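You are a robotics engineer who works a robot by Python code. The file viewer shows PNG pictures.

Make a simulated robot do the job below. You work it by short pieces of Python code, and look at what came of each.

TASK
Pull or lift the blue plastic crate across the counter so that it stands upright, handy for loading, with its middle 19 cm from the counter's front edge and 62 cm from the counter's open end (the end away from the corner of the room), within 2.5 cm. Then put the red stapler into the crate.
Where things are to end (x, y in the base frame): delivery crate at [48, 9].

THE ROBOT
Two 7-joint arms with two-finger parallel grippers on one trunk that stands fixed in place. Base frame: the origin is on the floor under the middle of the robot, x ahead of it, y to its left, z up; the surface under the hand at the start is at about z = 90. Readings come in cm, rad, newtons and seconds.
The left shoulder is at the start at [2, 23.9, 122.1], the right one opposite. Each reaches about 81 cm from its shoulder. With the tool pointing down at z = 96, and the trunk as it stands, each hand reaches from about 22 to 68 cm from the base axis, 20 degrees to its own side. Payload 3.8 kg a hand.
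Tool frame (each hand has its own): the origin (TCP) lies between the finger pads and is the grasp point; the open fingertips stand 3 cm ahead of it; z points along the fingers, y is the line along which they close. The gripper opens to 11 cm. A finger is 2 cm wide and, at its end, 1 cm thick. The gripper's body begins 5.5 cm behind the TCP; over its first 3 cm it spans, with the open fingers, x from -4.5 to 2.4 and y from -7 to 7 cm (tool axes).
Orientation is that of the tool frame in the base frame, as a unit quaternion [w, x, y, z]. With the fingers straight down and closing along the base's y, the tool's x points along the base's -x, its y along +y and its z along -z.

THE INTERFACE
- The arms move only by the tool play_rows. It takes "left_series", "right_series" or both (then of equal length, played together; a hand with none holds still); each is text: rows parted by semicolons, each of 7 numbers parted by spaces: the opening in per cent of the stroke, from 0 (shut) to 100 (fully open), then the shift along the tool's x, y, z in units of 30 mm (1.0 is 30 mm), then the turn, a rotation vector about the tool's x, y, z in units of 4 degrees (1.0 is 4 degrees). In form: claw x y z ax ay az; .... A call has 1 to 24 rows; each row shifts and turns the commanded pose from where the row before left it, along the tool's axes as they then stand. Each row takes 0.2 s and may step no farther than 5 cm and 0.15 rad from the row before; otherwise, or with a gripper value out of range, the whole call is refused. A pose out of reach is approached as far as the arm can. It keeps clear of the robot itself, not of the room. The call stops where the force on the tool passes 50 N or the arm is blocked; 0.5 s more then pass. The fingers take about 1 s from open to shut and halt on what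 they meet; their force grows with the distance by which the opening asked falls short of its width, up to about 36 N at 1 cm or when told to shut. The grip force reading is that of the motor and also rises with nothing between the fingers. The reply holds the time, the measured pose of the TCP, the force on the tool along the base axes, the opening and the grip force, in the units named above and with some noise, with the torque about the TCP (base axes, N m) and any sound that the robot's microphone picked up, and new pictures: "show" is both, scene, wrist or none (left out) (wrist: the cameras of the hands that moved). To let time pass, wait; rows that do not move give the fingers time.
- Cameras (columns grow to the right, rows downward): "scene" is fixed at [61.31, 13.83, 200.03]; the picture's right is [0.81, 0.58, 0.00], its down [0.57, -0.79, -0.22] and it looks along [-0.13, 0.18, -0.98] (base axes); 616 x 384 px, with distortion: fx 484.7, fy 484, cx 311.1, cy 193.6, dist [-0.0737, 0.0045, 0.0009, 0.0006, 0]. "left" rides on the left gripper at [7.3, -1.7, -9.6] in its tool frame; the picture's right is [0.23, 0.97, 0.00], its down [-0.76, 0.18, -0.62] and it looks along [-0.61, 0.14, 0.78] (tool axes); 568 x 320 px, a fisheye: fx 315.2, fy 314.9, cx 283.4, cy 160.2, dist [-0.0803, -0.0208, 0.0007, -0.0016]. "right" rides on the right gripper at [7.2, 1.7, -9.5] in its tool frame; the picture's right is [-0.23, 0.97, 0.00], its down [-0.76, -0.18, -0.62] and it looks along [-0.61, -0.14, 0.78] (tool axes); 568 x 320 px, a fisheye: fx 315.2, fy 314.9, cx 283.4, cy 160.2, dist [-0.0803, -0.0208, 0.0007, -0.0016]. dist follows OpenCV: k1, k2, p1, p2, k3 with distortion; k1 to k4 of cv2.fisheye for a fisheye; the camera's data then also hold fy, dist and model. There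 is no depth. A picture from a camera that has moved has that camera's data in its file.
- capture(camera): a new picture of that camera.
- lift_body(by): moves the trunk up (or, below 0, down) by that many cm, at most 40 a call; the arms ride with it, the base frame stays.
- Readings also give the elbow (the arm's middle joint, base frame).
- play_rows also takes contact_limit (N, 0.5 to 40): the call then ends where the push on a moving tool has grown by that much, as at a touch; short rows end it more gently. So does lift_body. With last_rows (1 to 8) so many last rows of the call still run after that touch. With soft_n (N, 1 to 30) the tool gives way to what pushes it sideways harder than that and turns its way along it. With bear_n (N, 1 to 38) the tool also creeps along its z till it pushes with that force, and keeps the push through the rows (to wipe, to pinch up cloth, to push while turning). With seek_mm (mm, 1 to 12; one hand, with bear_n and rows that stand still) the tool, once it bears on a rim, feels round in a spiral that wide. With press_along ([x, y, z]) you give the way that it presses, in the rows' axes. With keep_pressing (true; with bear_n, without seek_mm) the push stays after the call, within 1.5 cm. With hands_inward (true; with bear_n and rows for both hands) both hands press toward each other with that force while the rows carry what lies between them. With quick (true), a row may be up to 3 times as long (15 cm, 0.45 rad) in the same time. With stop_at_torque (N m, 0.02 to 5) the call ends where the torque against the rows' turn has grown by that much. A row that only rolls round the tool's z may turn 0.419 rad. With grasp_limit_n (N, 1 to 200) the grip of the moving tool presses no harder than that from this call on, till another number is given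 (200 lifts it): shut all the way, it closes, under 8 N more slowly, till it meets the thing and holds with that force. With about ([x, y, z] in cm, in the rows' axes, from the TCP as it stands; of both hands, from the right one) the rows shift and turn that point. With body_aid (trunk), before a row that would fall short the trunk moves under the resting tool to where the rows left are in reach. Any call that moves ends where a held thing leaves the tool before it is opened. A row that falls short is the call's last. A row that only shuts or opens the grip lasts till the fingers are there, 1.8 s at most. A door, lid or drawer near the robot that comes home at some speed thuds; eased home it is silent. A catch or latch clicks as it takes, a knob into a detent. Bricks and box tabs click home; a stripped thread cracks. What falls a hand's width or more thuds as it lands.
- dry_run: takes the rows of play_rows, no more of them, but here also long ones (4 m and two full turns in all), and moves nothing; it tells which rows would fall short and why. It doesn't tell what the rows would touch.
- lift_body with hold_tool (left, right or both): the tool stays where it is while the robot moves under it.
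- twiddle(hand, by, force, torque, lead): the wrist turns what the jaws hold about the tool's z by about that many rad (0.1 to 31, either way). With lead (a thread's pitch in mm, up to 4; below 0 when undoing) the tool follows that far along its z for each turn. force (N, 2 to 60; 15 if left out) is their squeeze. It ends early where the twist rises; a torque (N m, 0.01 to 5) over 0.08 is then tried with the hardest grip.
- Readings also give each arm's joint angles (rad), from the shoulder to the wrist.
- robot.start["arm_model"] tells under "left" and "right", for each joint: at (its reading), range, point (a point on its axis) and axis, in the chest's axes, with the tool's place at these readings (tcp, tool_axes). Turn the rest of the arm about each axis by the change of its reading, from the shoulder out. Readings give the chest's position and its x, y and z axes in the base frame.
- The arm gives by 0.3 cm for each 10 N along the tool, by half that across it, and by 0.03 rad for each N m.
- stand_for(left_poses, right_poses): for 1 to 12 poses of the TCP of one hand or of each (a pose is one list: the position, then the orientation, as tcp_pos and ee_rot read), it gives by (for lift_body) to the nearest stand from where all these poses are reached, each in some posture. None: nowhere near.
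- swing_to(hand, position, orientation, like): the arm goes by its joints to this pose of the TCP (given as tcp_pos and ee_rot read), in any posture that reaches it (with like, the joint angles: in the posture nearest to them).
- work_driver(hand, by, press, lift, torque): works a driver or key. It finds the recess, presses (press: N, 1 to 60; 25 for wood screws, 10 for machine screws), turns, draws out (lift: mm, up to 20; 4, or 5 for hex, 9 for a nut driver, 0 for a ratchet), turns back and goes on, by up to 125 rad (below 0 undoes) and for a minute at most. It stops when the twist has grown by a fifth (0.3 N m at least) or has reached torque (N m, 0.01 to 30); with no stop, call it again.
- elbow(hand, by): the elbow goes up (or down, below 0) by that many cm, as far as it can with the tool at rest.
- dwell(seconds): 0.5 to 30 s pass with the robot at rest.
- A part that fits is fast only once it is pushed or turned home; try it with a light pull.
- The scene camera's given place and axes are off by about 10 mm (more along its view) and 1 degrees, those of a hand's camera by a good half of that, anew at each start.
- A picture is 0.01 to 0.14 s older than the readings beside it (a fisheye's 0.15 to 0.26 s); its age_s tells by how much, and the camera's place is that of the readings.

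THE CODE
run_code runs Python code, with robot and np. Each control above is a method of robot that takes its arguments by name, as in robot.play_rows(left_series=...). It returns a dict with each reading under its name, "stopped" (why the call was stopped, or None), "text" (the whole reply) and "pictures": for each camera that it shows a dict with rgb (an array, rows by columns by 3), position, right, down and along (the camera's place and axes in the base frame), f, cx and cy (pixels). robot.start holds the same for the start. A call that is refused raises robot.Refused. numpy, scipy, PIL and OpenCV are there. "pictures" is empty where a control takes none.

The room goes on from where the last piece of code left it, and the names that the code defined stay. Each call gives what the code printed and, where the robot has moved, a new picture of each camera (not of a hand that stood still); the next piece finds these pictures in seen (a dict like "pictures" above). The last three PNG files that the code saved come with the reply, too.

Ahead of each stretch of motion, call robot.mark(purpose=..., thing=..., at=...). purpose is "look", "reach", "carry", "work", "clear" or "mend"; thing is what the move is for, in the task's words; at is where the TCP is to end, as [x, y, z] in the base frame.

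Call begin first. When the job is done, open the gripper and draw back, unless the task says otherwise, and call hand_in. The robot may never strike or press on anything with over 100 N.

Request:
begin()

```text
The code runs in /workdir/runs/start0.
t: 0.0
left_tcp_pos: [33.4, 44.35, 134.93]
left_ee_rot: [0.0, 0.0, 1.0, 0.0]
left_contact_force: [0.4, 0.2, -0.1]
left_ft_torque: [0.01, -0.02, 0.02]
left_grip_width: 11.0
left_gripper_force: 0.0
left_joint angles: [-0.038, 2.267, 0.386, 1.515, 2.283, -1.862, 0.208]
left_elbow: [5.77, 47.68, 143.49]
right_tcp_pos: [34.98, 6.88, 135.08]
right_ee_rot: [0.0, 0.0, 1.0, 0.001]
right_contact_force: [0.7, -0.4, 0.7]
right_ft_torque: [-0.03, 0.0, 0.02]
right_grip_width: 11.0
right_gripper_force: 0.1
right_joint angles: [2.15, -0.075, -1.26, 1.14, -1.107, 2.011, -1.73]
right_elbow: [28.37, -18.32, 140.13]
trunk travel left (down, up): [-31.8, 25.2]
chest position: [-0.01, -0.04, 122.13]
chest axes: [[1.0, -0.0004, 0.0], [0.0004, 1.0, 0.0], [0.0, 0.0, 1.0]]
at 0 s; pictures: scene, right, left
```

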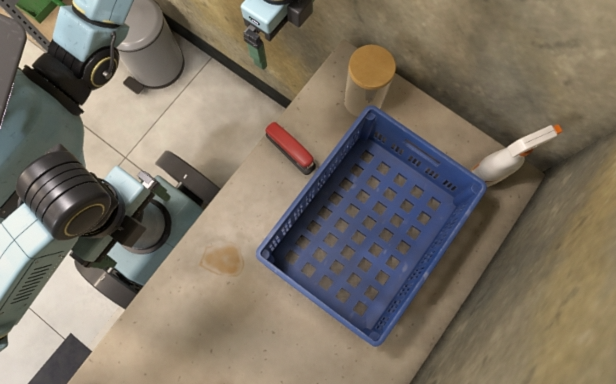

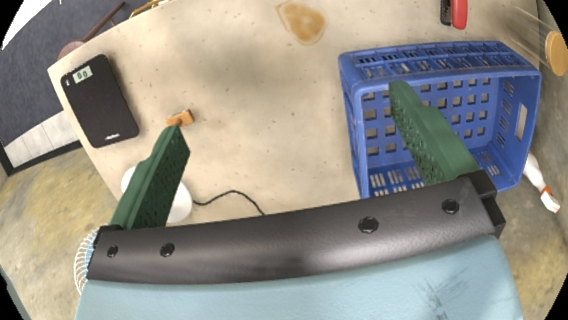

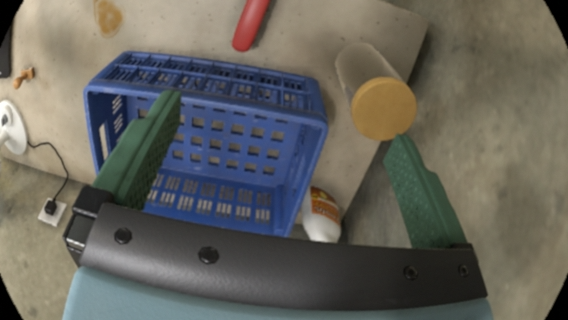

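```python
import cv2, json
from PIL import Image
S=robot.start
print(S.keys())
for k,p in S['pictures'].items():
    print(k,{a:b for a,b in p.items() if a!='rgb'})
    Image.fromarray(p['rgb']).resize((p['rgb'].shape[1]*3,p['rgb'].shape[0]*3),Image.LANCZOS).save(f'{k}_s.png')
print(S['arm_model'])
```

```text
dict_keys(['stopped', 'text', 't', 'left_tcp_pos', 'left_ee_rot', 'left_contact_force', 'left_ft_torque', 'left_grip_width', 'left_gripper_force', 'left_joint angles', 'left_elbow', 'right_tcp_pos', 'right_ee_rot', 'right_contact_force', 'right_ft_torque', 'right_grip_width', 'right_gripper_force', 'right_joint angles', 'right_elbow', 'trunk travel left (down, up)', 'chest position', 'chest axes', 'pictures', 'arm_model'])
scene {'position': array([ 61.31,  13.83, 200.03]), 'right': array([0.8146, 0.58  , 0.    ]), 'down': array([ 0.5657, -0.7945, -0.2208]), 'along': array([-0.1281,  0.1799, -0.9753]), 'f': 484.7, 'cx': 311.1, 'cy': 193.6, 'fy': 484.0, 'dist': array([-0.0737,  0.0045,  0.0009,  0.0006,  0.    ]), 'model': 'radial', 'age_s': 0.108}
right {'position': array([ 27.83,   8.6 , 144.54]), 'right': array([ 0.229 ,  0.9735, -0.002 ]), 'down': array([ 0.7614, -0.1778,  0.6235]), 'along': array([ 0.6066, -0.1442, -0.7819]), 'f': 315.2, 'cx': 283.4, 'cy': 160.2, 'fy': 314.9, 'dist': array([-0.0803, -0.0208,  0.0007, -0.0016]), 'model': 'fisheye', 'age_s': 0.243}
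left {'position': array([ 26.04,  42.53, 144.48]), 'right': array([-0.2266,  0.974 , -0.0011]), 'down': array([0.7622, 0.1781, 0.6225]), 'along': array([ 0.6065,  0.1402, -0.7826]), 'f': 315.2, 'cx': 283.4, 'cy': 160.2, 'fy': 314.9, 'dist': array([-0.0803, -0.0208,  0.0007, -0.0016]), 'model': 'fisheye', 'age_s': 0.22}
{'left': {'at': [-0.03787, 2.26753, 0.38537, 1.5146, 2.28324, -1.86314, 0.20857], 'range': [[-1.15192, 2.96706], [-0.40143, 2.56563], [-2.56563, 2.56563], [0.03491, 2.51327], [-2.86234, 2.86234], [-2.00713, 2.00713], [-3.00197, 3.00197]], 'point': [[2.0, 16.98, 0.0], [2.0, 23.88, 0.0], [2.23, 31.3, 6.2], [5.55, 47.9, 21.42], [14.39, 48.32, 26.02], [33.35, 44.32, 31.86], [33.35, 44.32, 26.36]], 'axis': [[0.0, -1.0, 0.0], [0.9993, 0.0, -0.0378], [-0.0243, -0.767, -0.6412], [0.3488, 0.5946, -0.7245], [-0.9368, 0.1978, -0.2887], [-0.2065, -0.9784, -0.0001], [-0.0005, 0.0, 1.0]], 'slides': [False, False, False, False, False, False, False], 'tcp': [33.36, 44.32, 12.86], 'tool_axes': [[-1.0, -0.0005, -0.0005], [-0.0005, 1.0, 0.0], [0.0005, 0.0, -1.0]]}, 'right': {'at': [2.15077, -0.0747, -1.26048, 1.139, -1.10584, 2.00992, -1.7291], 'range': [[-1.15192, 2.96706], [-0.40143, 2.56563], [-2.56563, 2.56563], [0.03491, 2.51327], [-2.86234, 2.86234], [-2.00713, 2.00713], [-3.00197, 3.00197]], 'point': [[2.0, -16.98, 0.0], [2.0, -23.88, 0.0], [10.07, -23.16, 5.29], [28.22, -18.67, 18.26], [32.1, -11.13, 23.51], [35.0, 6.96, 32.12], [35.0, 6.96, 26.62]], 'axis': [[0.0, -1.0, 0.0], [0.5481, 0.0, -0.8364], [0.8341, 0.0746, 0.5465], [-0.5028, -0.3045, 0.809], [0.143, 0.8937, 0.4253], [-0.9874, 0.158, 0.0], [0.0, 0.0001, -1.0]], 'slides': [False, False, False, False, False, False, False], 'tcp': [35.0, 6.96, 13.12], 'tool_axes': [[-1.0, 0.0004, 0.0], [0.0004, 1.0, 0.0001], [0.0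, 0.0001, -1.0]]}}
at 0 s; pictures: scene_s.png, right_s.png, left_s.png
```

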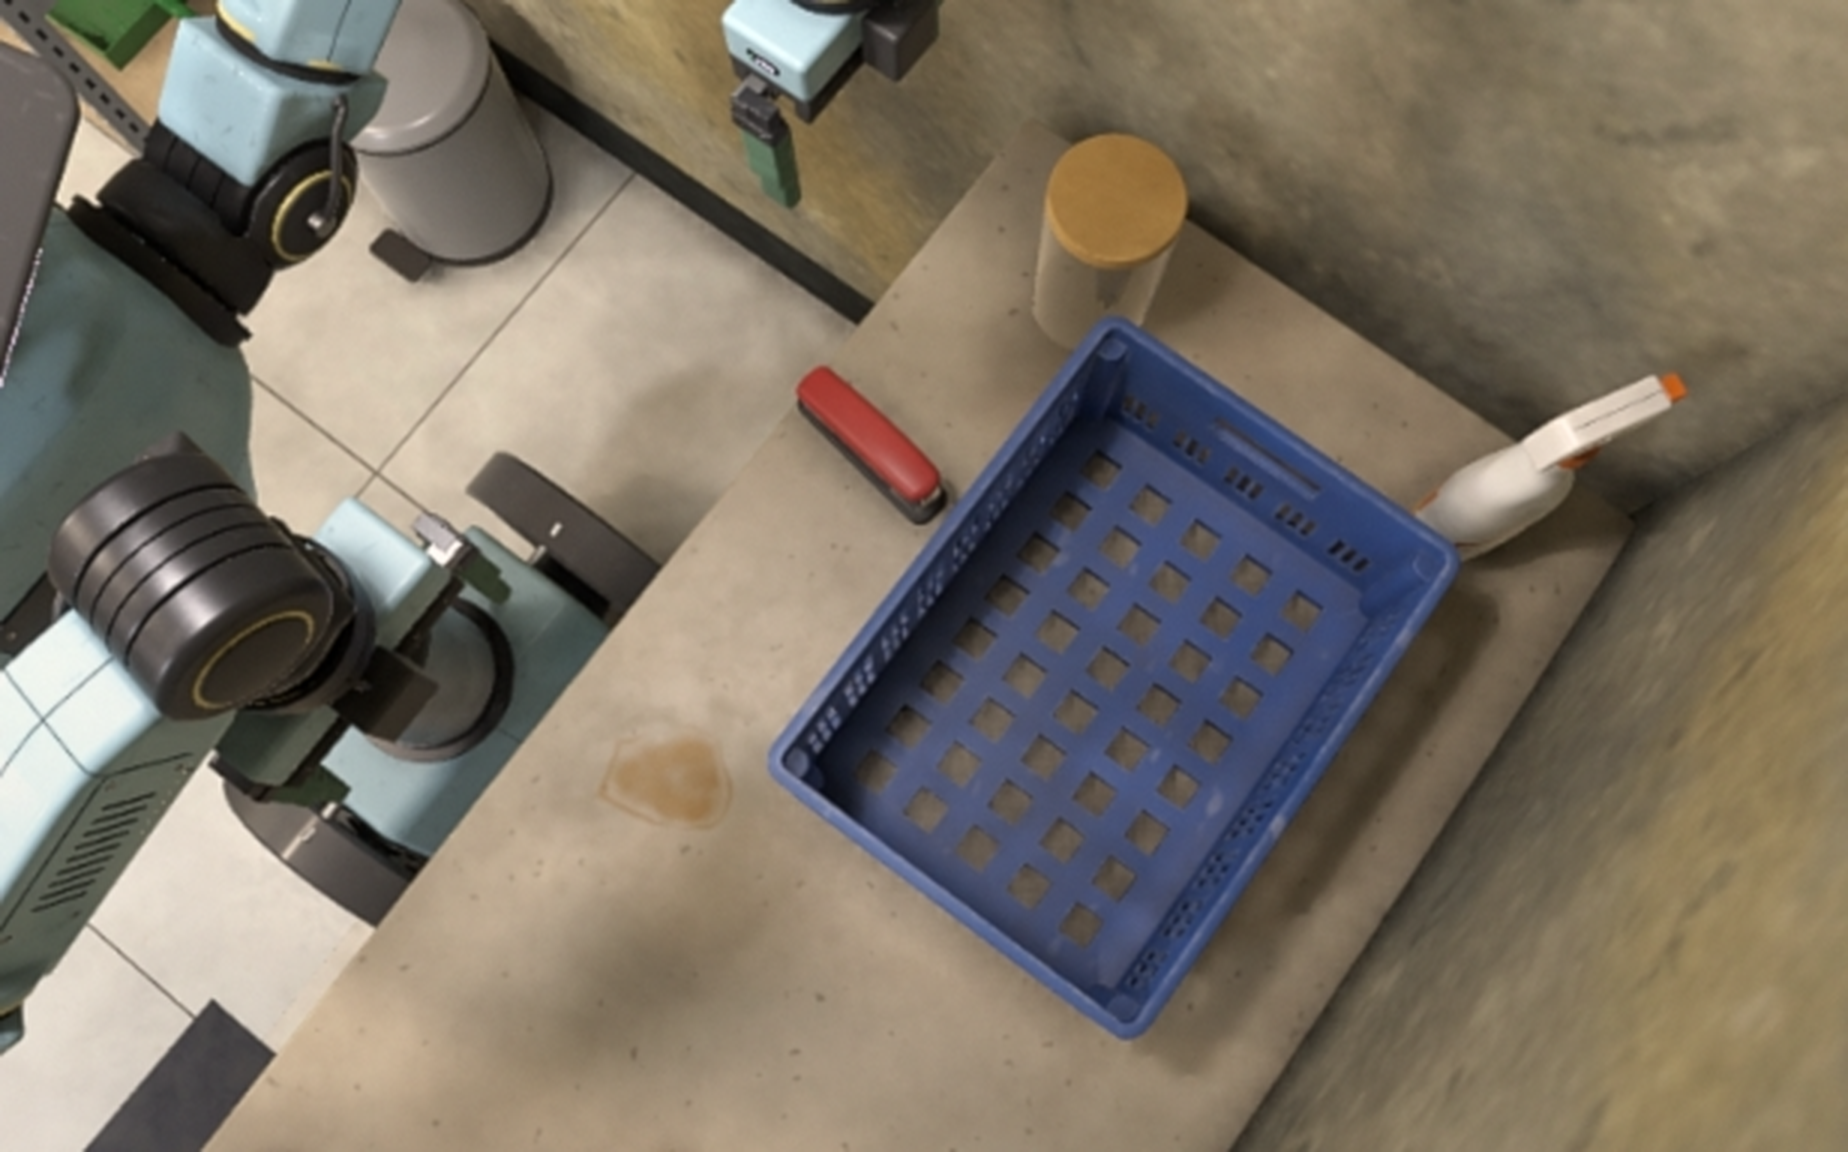

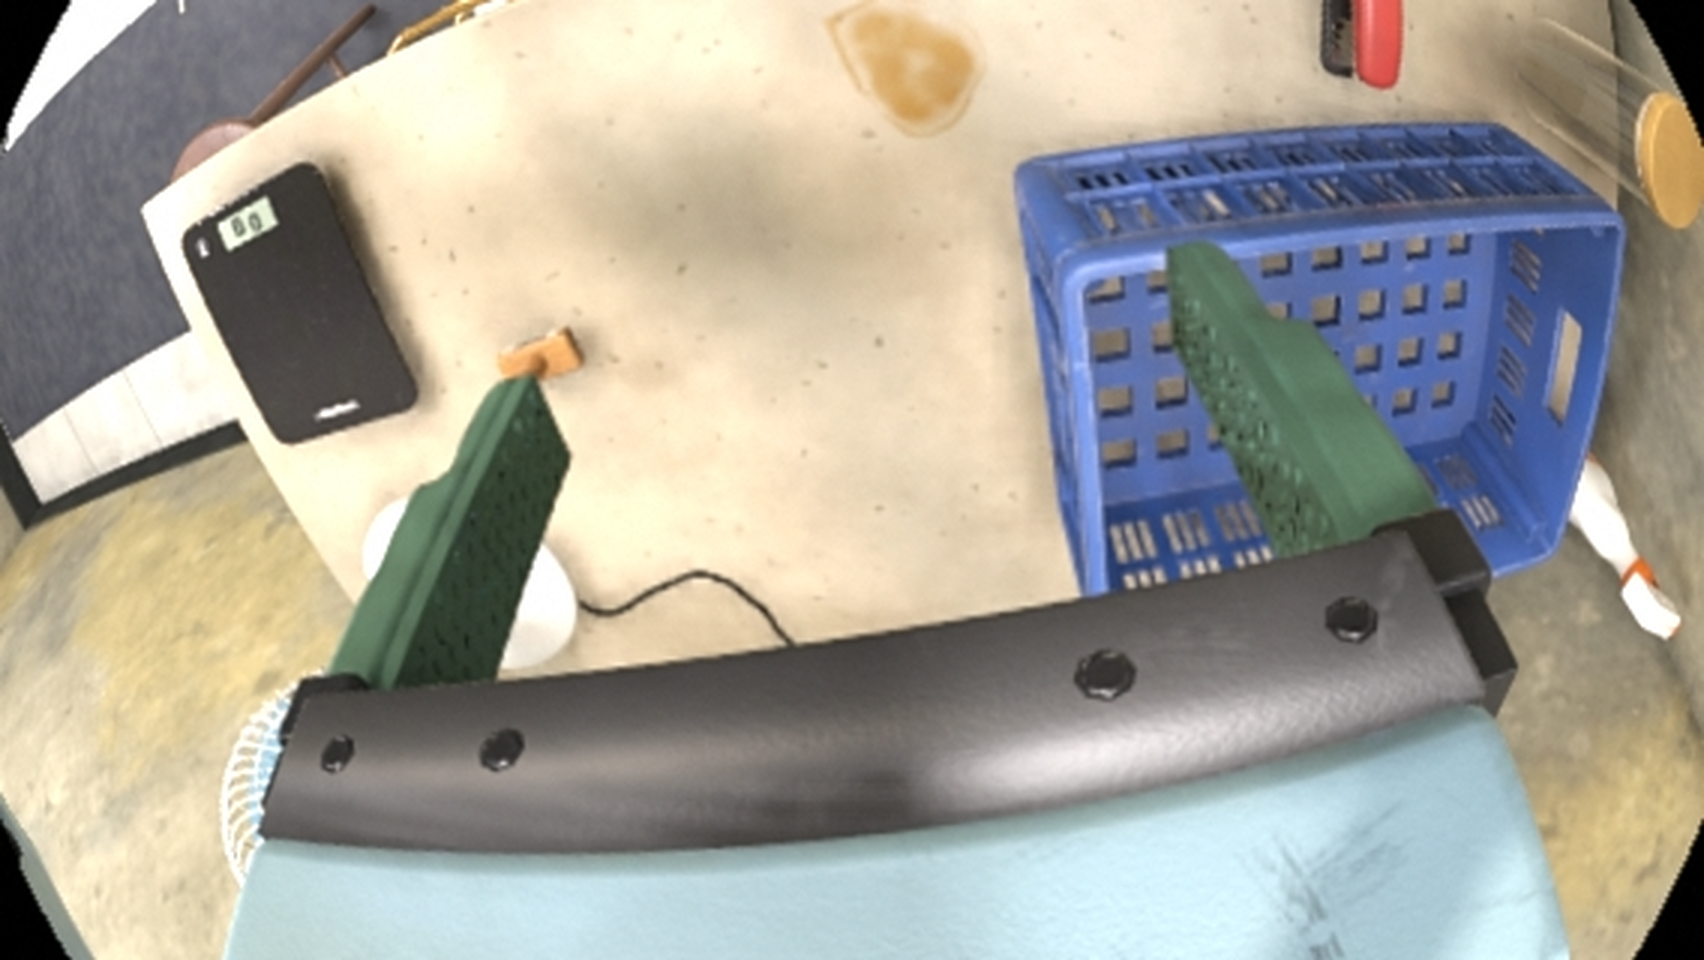

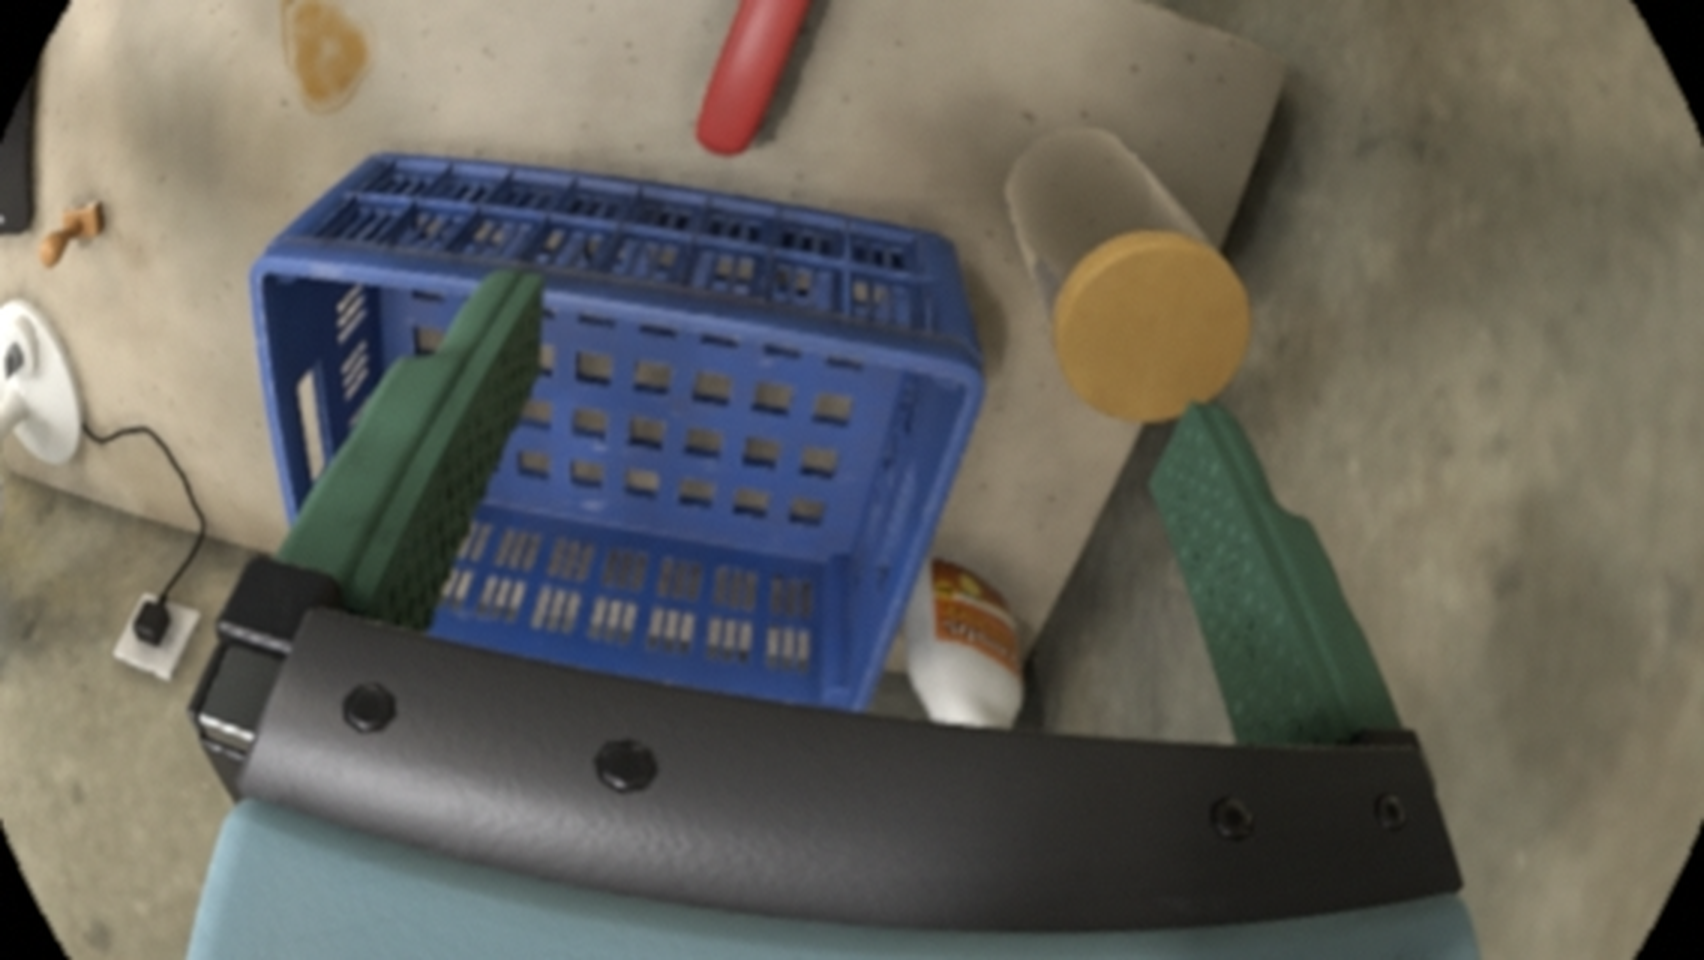

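```python
def ray(p,u,v):
    K=np.array([[p['f'],0,p['cx']],[0,p['fy'],p['cy']],[0,0,1.]])
    pt=np.array([[[u,v]]],float)
    if p['model']=='fisheye':
        n=cv2.fisheye.undistortPoints(pt,K,np.array(p['dist'],float))[0,0]
    else:
        n=cv2.undistortPoints(pt,K,np.array(p['dist'],float))[0,0]
    d=np.array(p['right'])*n[0]+np.array(p['down'])*n[1]+np.array(p['along'])
    return np.array(p['position'],float),d/np.linalg.norm(d)
def onz(p,u,v,z):
    o,d=ray(p,u,v); return o+d*(z-o[2])/d[2]
def proj(p,X):
    X=np.atleast_2d(np.array(X,float))-np.array(p['position'])
    C=np.stack([X@np.array(p['right']),X@np.array(p['down']),X@np.array(p['along'])],1)
    K=np.array([[p['f'],0,p['cx']],[0,p['fy'],p['cy']],[0,0,1.]])
    if p['model']=='fisheye':
        return cv2.fisheye.projectPoints(C[None],np.zeros(3),np.zeros(3),K,np.array(p['dist'],float))[0][0]
    return cv2.projectPoints(C,np.zeros(3),np.zeros(3),K,np.array(p['dist'],float))[0][:,0]
def tri(rays):
    A=np.zeros((3,3));b=np.zeros(3)
    for o,d in rays:
        M=np.eye(3)-np.outer(d,d);A+=M;b+=M@o
    X=np.linalg.solve(A,b)
    return X,[round(float(np.linalg.norm(np.cross(X-o,d))),2) for o,d in rays]
def s3(u,v,k=3): return ((u+.5)/k-.5,(v+.5)/k-.5)
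P0=S['pictures']; sc,L,R=P0['scene'],P0['left'],P0['right']
np.set_printoptions(precision=2,suppress=True)
print('near-right rim',tri([ray(sc,*s3(768,765)),ray(L,*s3(252,262)),ray(R,*s3(1062,262))]))
print('near-left rim',tri([ray(sc,*s3(1113,316)),ray(L,*s3(985,365)),ray(R,*s3(1622,212))]))
print('far-left rim',tri([ray(sc,*s3(1462,552)),ray(R,*s3(1555,562))]))
print('stain',tri([ray(sc,*s3(668,780)),ray(L,*s3(325,52)),ray(R,*s3(912,65))]))
print('stapler tip',tri([ray(sc,*s3(930,490)),ray(L,*s3(722,150)),ray(R,*s3(1380,85))]))
print('jar lid',tri([ray(sc,*s3(1116,196)),ray(L,*s3(1152,330)),ray(R,*s3(1675,160))]))
for z in (103,105,107):
  print(z,[onz(sc,*s3(*q),z) for q in [(768,765),(1113,316),(1462,552),(1133,1042)]])
for q in [(1030,120),(660,570),(380,925),(205,1150),(1635,520),(1232,1150)]:
  print(q,onz(sc,*s3(*q),90))
for q in [(143,208),(520,0),(350,590),(240,425)]:
  print(q,onz(R,*s3(*q),90))
# ortho map
def ortho(p,z,x0=15,x1=100,y0=-70,y1=85,k=8):
    xs=np.arange(x1,x0,-1/k); ys=np.arange(y1,y0,-1/k)
    X,Y=np.meshgrid(xs,ys,indexing='ij')
    pts=np.stack([X.ravel(),Y.ravel(),np.full(X.size,z)],1)
    uv=proj(p,pts).reshape(X.shape+(2,)).astype(np.float32)
    im=cv2.remap(p['rgb'],uv[...,0],uv[...,1],cv2.INTER_CUBIC).copy()
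    for x in range(int(np.ceil(x0/10)*10),int(x1)+1,10):
        r=int((x1-x)*k); cv2.line(im,(0,r),(im.shape[1],r),(0,255,0),1); cv2.putText(im,str(x),(2,r-2),0,.5,(255,255,0),1)
    for y in range(int(np.ceil(y0/10)*10),int(y1)+1,10):
        c=int((y1-y)*k); cv2.line(im,(c,0),(c,im.shape[0]),(0,255,0),1); cv2.putText(im,str(y),(c+2,14),0,.5,(255,255,0),1)
    return im
for k,p in P0.items(): Image.fromarray(ortho(p,90)).save(f'o_{k}.png')
```

```text
near-right rim (array([ 47.75,  14.62, 106.02]), [0.64, 0.8, 0.85])
near-left rim (array([ 48.21,  54.26, 104.71]), [0.32, 0.19, 0.46])
far-left rim (array([ 76.72,  52.61, 106.97]), [0.46, 0.46])
stain (array([40.32,  9.84, 90.39]), [0.85, 0.86, 0.79])
stapler tip (array([43.56, 38.81, 94.  ]), [0.62, 0.36, 0.71])
jar lid (array([ 43.59,  61.53, 105.51]), [0.58, 0.17, 0.68])
103 [array([ 46.81,  15.09, 103.  ]), array([ 47.65,  55.09, 103.  ]), array([ 77.15,  54.7 , 103.  ]), array([ 76.6 ,  14.38, 103.  ])]
105 [array([ 47.1 ,  15.06, 105.  ]), array([ 47.93,  54.24, 105.  ]), array([ 76.83,  53.86, 105.  ]), array([ 76.28,  14.37, 105.  ])]
107 [array([ 47.4 ,  15.03, 107.  ]), array([ 48.21,  53.39, 107.  ]), array([ 76.5 ,  53.02, 107.  ]), array([ 75.97,  14.36, 107.  ])]
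(1030, 120) [30.22 71.4  90.  ]
(660, 570) [28.89 22.49 90.  ]
(380, 925) [ 28.37 -11.34  90.  ]
(205, 1150) [ 28.06 -31.75  90.  ]
(1635, 520) [89.4  70.66 90.  ]
(1232, 1150) [88.76 12.29 90.  ]
(143, 208) [ 29.58 -50.7   90.  ]
(520, 0) [ 29.72 -12.31  90.  ]
(350, 590) [ 72.14 -50.79  90.  ]
(240, 425) [ 52.04 -51.45  90.  ]
at 0 s; pictures: o_scene.png, o_right.png, o_left.png
```

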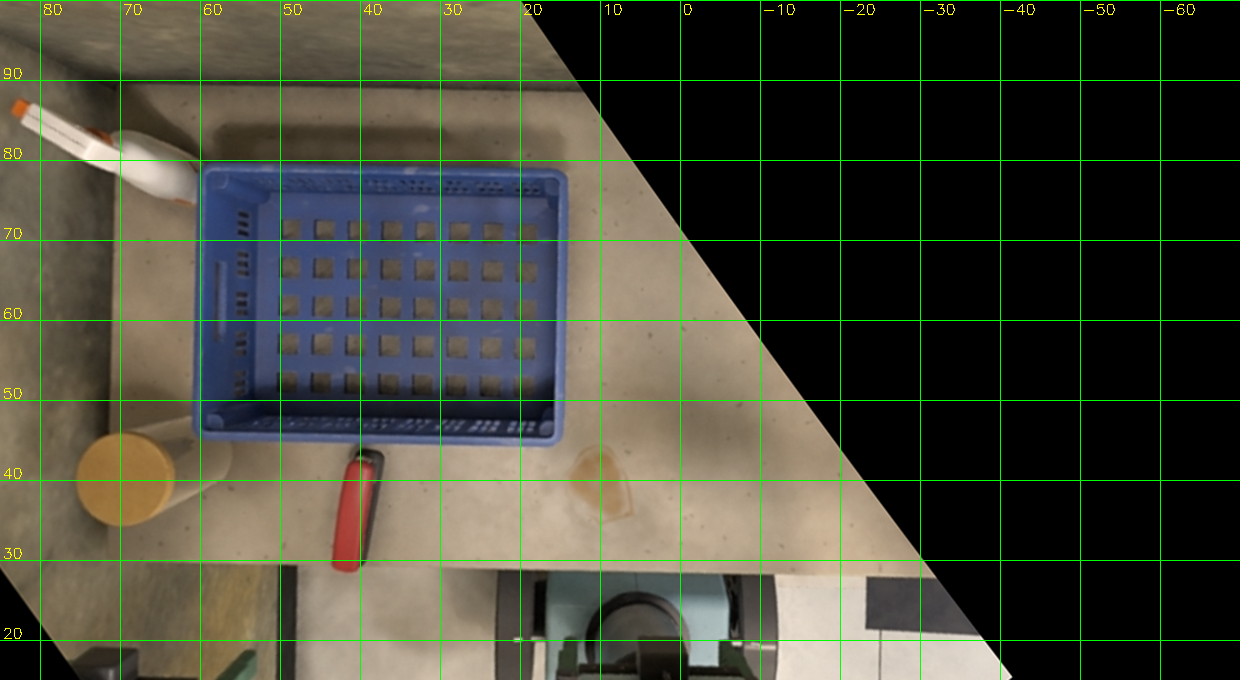

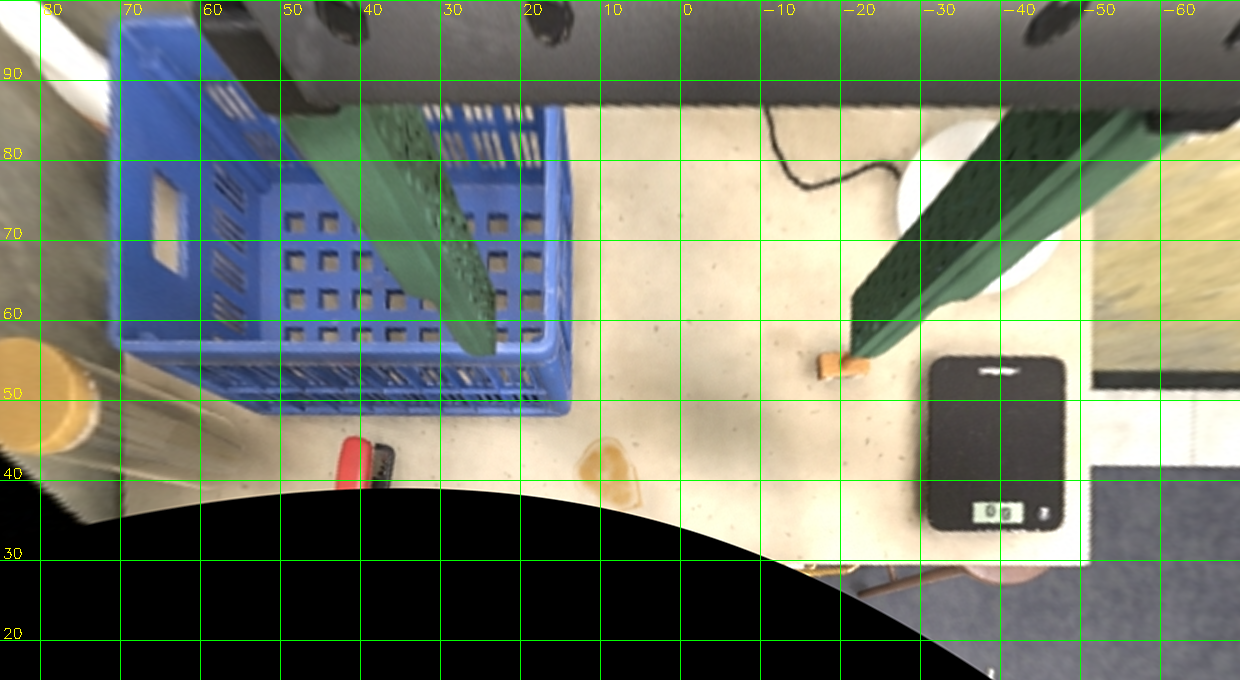

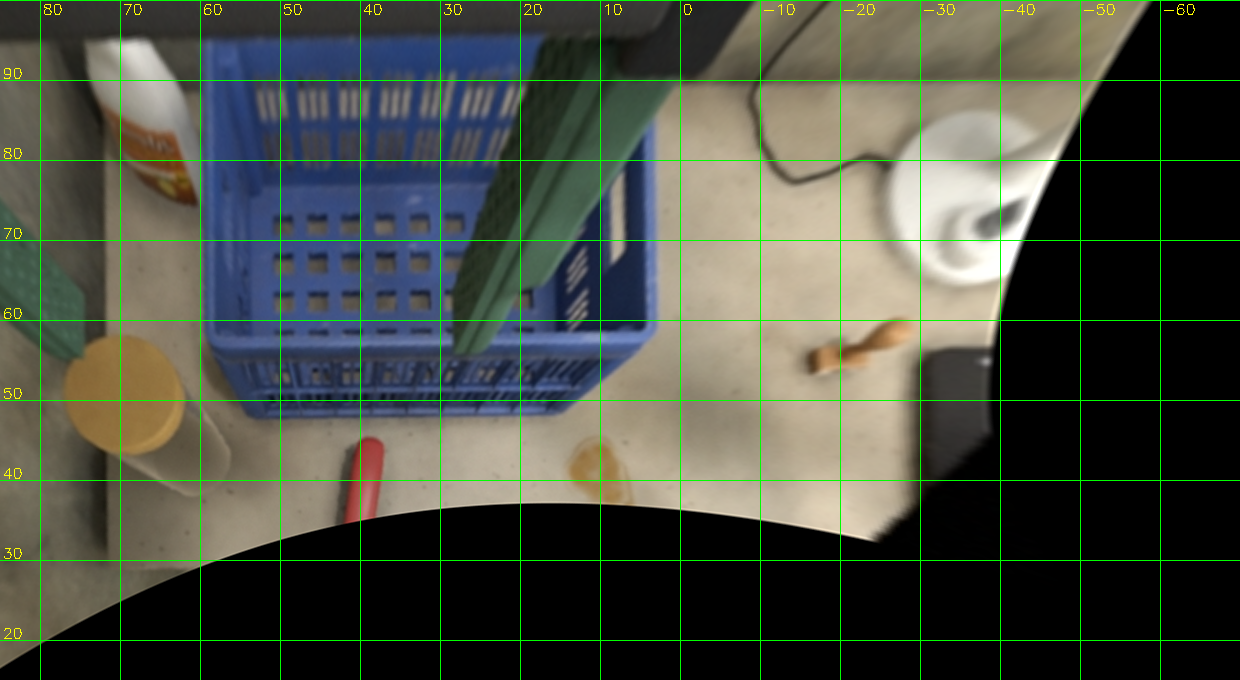

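```python
def cap(cam,n=6):
    ps=[robot.capture(camera=cam)['pictures'][cam] for _ in range(n)]
    p=dict(ps[-1]); p['rgb']=np.mean([q['rgb'].astype(float) for q in ps],0).round().astype(np.uint8)
    for k in ('position','right','down','along'): p[k]=np.mean([q[k] for q in ps],0)
    return p
def crop(p,u0,v0,u1,v1,name,k=8,pts=None,lines=None):
    im=cv2.resize(p['rgb'][v0:v1,u0:u1],None,fx=k,fy=k,interpolation=cv2.INTER_CUBIC).copy()
    T=lambda u,v:(int(round((u-u0+.5)*k-.5)),int(round((v-v0+.5)*k-.5)))
    for u in range((u0+9)//10*10,u1,10):
        c=T(u,0)[0]; cv2.line(im,(c,0),(c,8),(255,255,0),1); cv2.putText(im,str(u),(c-12,22),0,.4,(255,255,0),1)
    for v in range((v0+9)//10*10,v1,10):
        r=T(0,v)[1]; cv2.line(im,(0,r),(8,r),(255,255,0),1); cv2.putText(im,str(v),(10,r+4),0,.4,(255,255,0),1)
    if pts is not None:
        for u,v in proj(p,pts): cv2.drawMarker(im,T(u,v),(0,255,0),cv2.MARKER_CROSS,10,1)
    if lines is not None:
        for a,b in lines:
            uv=proj(p,np.linspace(a,b,30))
            for i in range(29): cv2.line(im,T(*uv[i]),T(*uv[i+1]),(0,255,0),1,cv2.LINE_AA)
    Image.fromarray(im).save(name)
sc,L,R=cap('scene'),cap('left'),cap('right')
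crop(sc,240,95,400,195,'a.png',9)
crop(R,320,0,568,210,'b.png',6)
crop(L,70,0,340,240,'c.png',5)
```

```text
at 0 s; pictures: a.png, b.png, c.png
```

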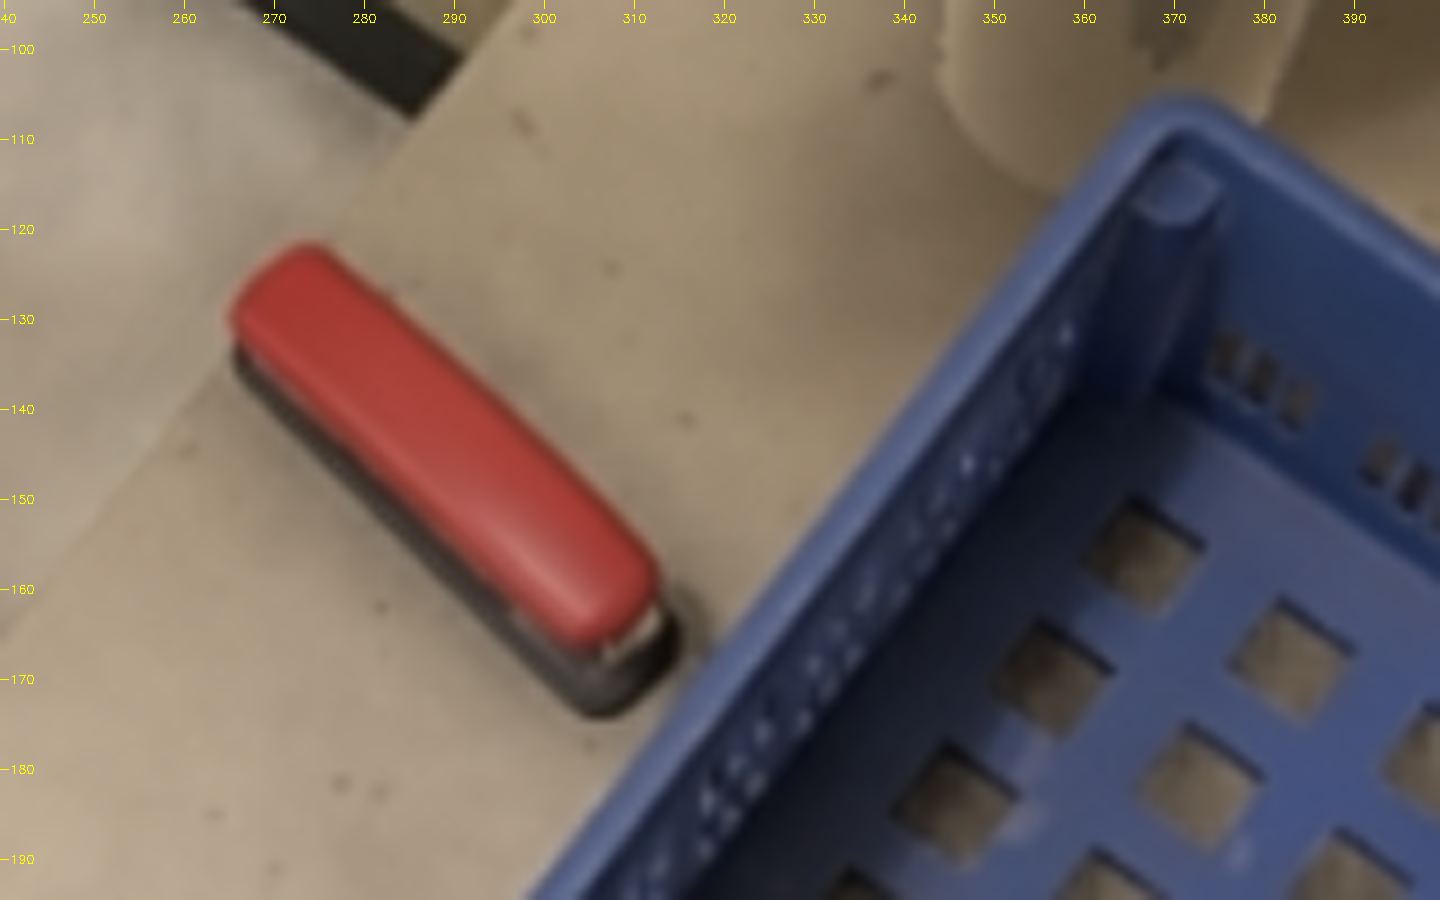

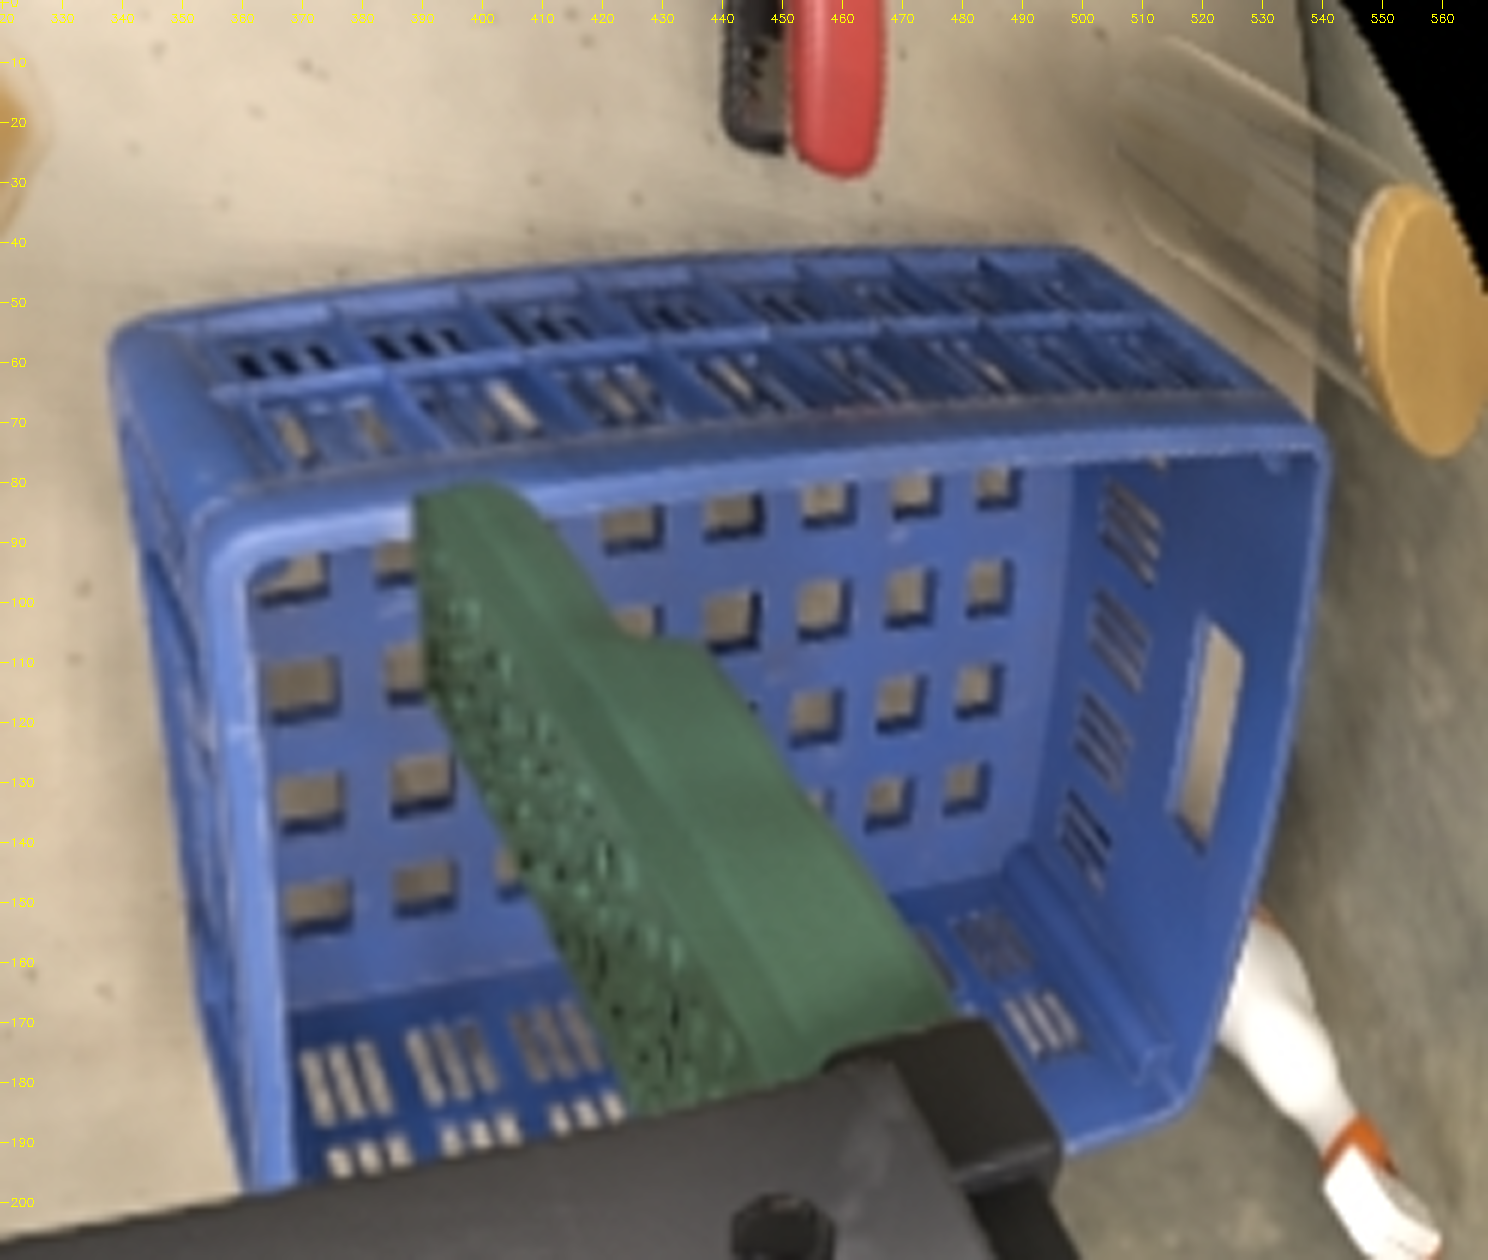

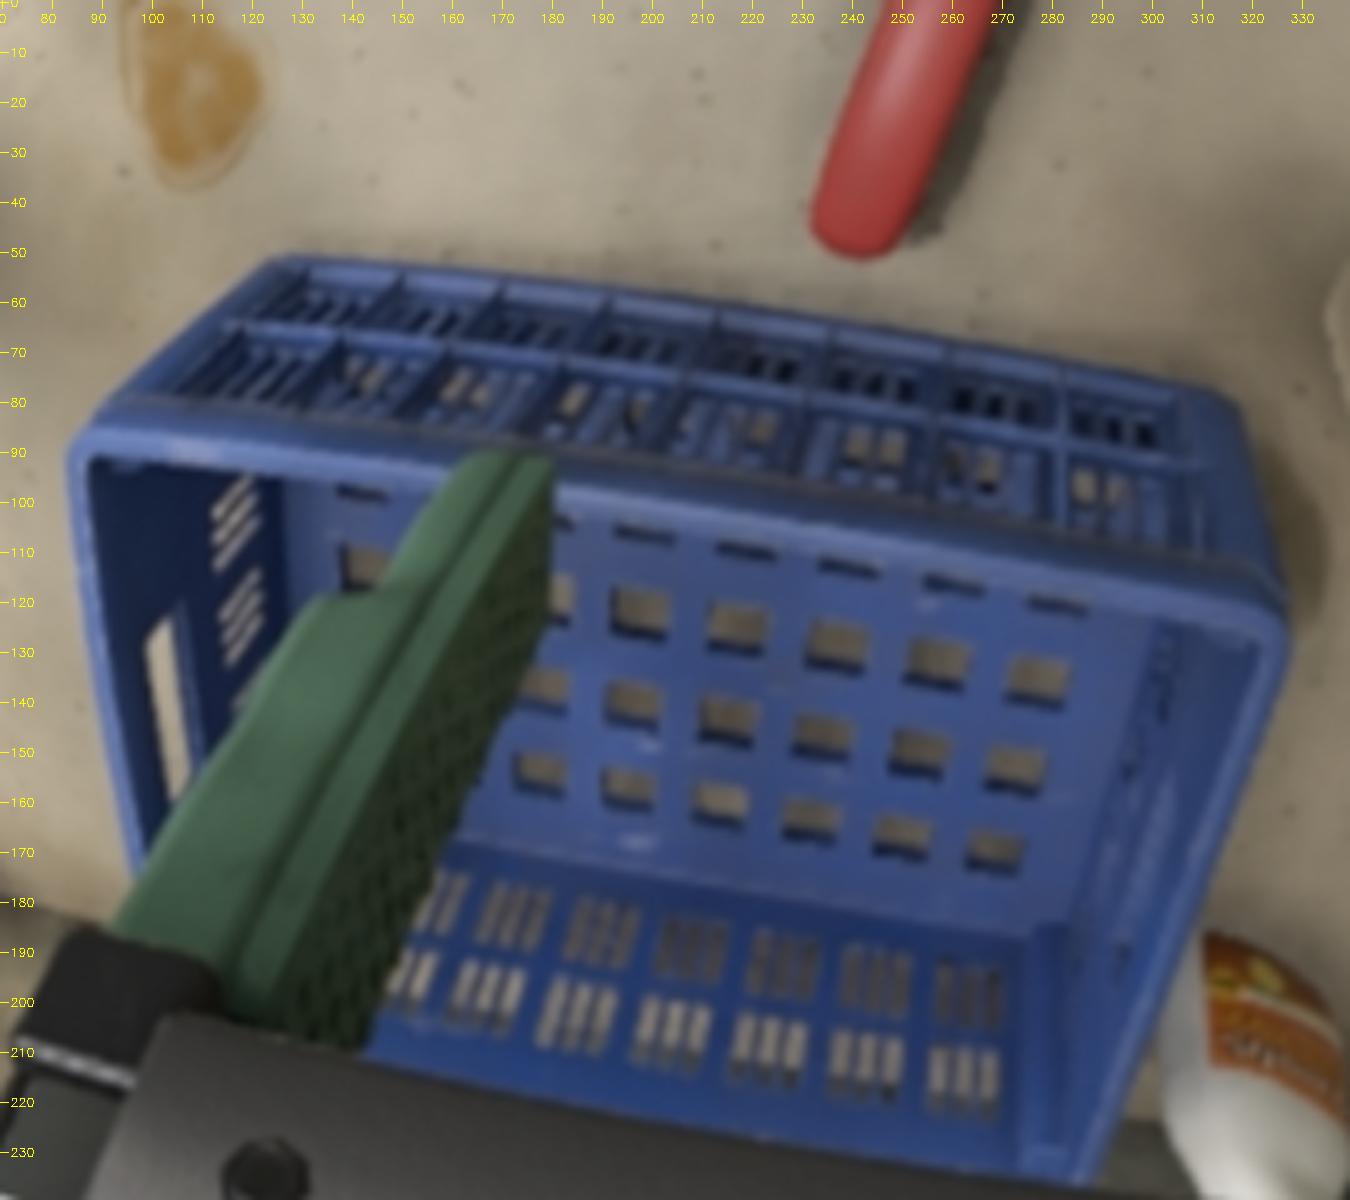

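```python
from scipy.optimize import least_squares
from scipy.spatial.transform import Rotation as Rot
cS=lambda u,v:s3(u,v)
cA=lambda u,v:(240+(u+.5)/9-.5,95+(v+.5)/9-.5)
cL=lambda u,v:(70+(u+.5)/5-.5,(v+.5)/5-.5)
cR=lambda u,v:(320+(u+.5)/6-.5,(v+.5)/6-.5)
holes=[]
for j,q in enumerate([(1100,468),(1070,510),(1038,552),(1006,594),(974,638),(941,681),(907,725),(875,770)]): holes.append((0,0,j,cS(*q)))
for j,q in enumerate([(1302,611),(1271,653),(1241,696),(1210,741),(1178,786),(1146,832),(1114,878),(1081,926)]): holes.append((0,4,j,cS(*q)))
for j,q in enumerate([(994,855),(900,840),(810,822),(720,805),(628,790),(540,774)]): holes.append((1,4,j,cL(*q)))
for j,q in enumerate([(1038,682),(938,666),(837,647),(737,630),(640,612)]): holes.append((1,2,j,cL(*q)))
for i,j,q in [(4,0,(964,787)),(4,1,(887,802)),(4,6,(424,886)),(4,7,(317,907)),(3,0,(978,692)),(3,1,(899,703)),(3,2,(815,717)),(3,6,(421,781)),(3,7,(309,801)),(2,0,(988,591)),(2,1,(910,598)),(2,2,(823,608)),(2,3,(732,621)),(2,7,(301,688))]: holes.append((2,i,j,cR(*q)))
# inner rim corners (sx,sy)
rim=[(0,-1,1,cA(1180,132)),(1,-1,1,cL(1262,647)),(2,-1,1,cR(1314,452)),(1,-1,-1,cL(88,457)),(2,-1,-1,cR(246,568)),(0,-1,-1,cS(781,763)),(0,1,-1,cS(1127,1026)),(0,1,1,cS(1447,553))]
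def adj(p,d):
    q=dict(p); Rm=Rot.from_rotvec(d[3:]).as_matrix()
    q['position']=np.array(p['position'])+d[:3]
    for k in ('right','down','along'): q[k]=Rm@np.array(p[k])
    return q
def res(x):
    cams=[adj(c,x[6*i:6*i+6]) for i,c in enumerate((sc,L,R))]
    cx,cy,yaw,px,py,zf,hx,hy,zr,xe,xb,ye,yw,cyaw,zc=x[18:]
    Rz=Rot.from_euler('z',yaw).as_matrix(); C=np.array([cx,cy,0])
    r=[]
    for c,i,j,uv in holes: r+=list((proj(cams[c],C+Rz@[(i-2)*px,(3.5-j)*py,zf])[0]-uv)/.5)
    for c,a,b,uv in rim: r+=list((proj(cams[c],C+Rz@[a*hx,b*hy,zr])[0]-uv)/.8)
    Q=Rot.from_euler('z',-cyaw).as_matrix()
    for c,q in [(0,(1030,120)),(0,(660,570)),(0,(380,925)),(0,(205,1150)),(2,(143,208)),(2,(520,0)),(1,(1140,0))]: r.append(((Q@onz(cams[c],*s3(*q),zc))[0]-xe)/.25)
    for c,q in [(0,(1635,520)),(0,(1232,1150)),(1,(5,475)),(1,(260,555))]: r.append(((Q@onz(cams[c],*s3(*q),zc))[0]-xb)/.3)
    for c,q in [(2,(143,208)),(2,(350,598)),(2,(240,425))]: r.append(((Q@onz(cams[c],*s3(*q),zc))[1]-ye)/.4)
    for c,q in [(0,(1030,120)),(0,(1635,520)),(1,(1287,66)),(1,(1030,650))]: r.append(((Q@onz(cams[c],*s3(*q),zc))[1]-yw)/.3)
    r.append((zc-90)/.4); r.append((zf-zc-.7)/.3)
    for i,(sp,sr) in enumerate([(.8,.012),(.4,.007),(.4,.007)]):
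        r+=list(x[6*i:6*i+3]/sp)+list(x[6*i+3:6*i+6]/sr)
    return np.array(r)
x0=np.r_[np.zeros(18),62.5,34.3,0,4.8,4.2,90.7,14,19,106,29.3,89.3,-52,71,0,90]
o=least_squares(res,x0); x=o.x
sd=np.sqrt(np.diag(np.linalg.inv(o.jac.T@o.jac)))
np.set_printoptions(precision=3)
print(x[:18].reshape(3,6)); print(np.sqrt(np.mean(o.fun**2)))
for n,a,b in zip('cx,cy,yaw,px,py,zf,hx,hy,zr,xe,xb,ye,yw,cyaw,zc'.split(','),x[18:],sd[18:]): print(n,round(a,3),round(b,3))
DS,DL,DR=x[:18].reshape(3,6).copy()
sc2,L2,R2=adj(sc,DS),adj(L,DL),adj(R,DR)
print('stapler nose',tri([ray(sc2,*cA(635,620)),ray(L2,*cL(850,257)),ray(R2,*cR(840,175))]))
for z in (90,91,93,95):
    print(z,[onz(sc2,*cA(*q),z)[:2] for q in [(262,270),(635,620),(228,320),(312,242),(580,652),(662,580),(650,690),(236,378),(590,716),(684,635)]])
```

```text
[[-0.406 -0.129  0.251  0.001 -0.014  0.016]
 [-0.02  -0.341 -0.235  0.003 -0.006 -0.012]
 [ 0.121  0.373  0.338  0.003  0.001  0.006]]
0.6191731513279815
cx 62.386 0.398
cy 34.127 0.34
yaw -0.003 0.005
px 4.781 0.036
py 4.225 0.03
zf 90.424 0.393
hx 13.6 0.115
hy 18.812 0.144
zr 106.314 0.328
xe 29.991 0.363
xb 90.244 0.569
ye -50.948 0.783
yw 71.147 0.52
cyaw 0.002 0.005
zc 89.834 0.365
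stapler nose (array([43.934, 38.645, 94.575]), [0.12, 0.08, 0.05])
90 [array([29.39 , 41.496]), array([43.187, 39.596]), array([29.524, 39.834]), array([29.982, 42.924]), array([42.547, 38.036]), array([43.108, 40.899]), array([44.631, 38.297]), array([30.691, 38.668]), array([43.789, 36.798]), array([44.462, 40.032])]
91 [array([29.676, 41.244]), array([43.347, 39.361]), array([29.808, 39.597]), array([30.262, 42.659]), array([42.713, 37.815]), array([43.269, 40.653]), array([44.779, 38.074]), array([30.965, 38.442]), array([43.945, 36.589]), array([44.611, 39.793])]
93 [array([30.247, 40.74 ]), array([43.669, 38.891]), array([30.377, 39.123]), array([30.823, 42.129]), array([43.046, 37.374]), array([43.592, 40.16 ]), array([45.074, 37.628]), array([31.513, 37.989]), array([44.255, 36.17 ]), array([44.909, 39.316])]
95 [array([30.819, 40.236]), array([43.99 , 38.422]), array([30.946, 38.649]), array([31.383, 41.599]), array([43.379, 36.933]), array([43.915, 39.666]), array([45.369, 37.182]), array([32.061, 37.536]), array([44.565, 35.751]), array([45.207, 38.838])]
at 0 s; pictures: none, as the robot has not moved
```

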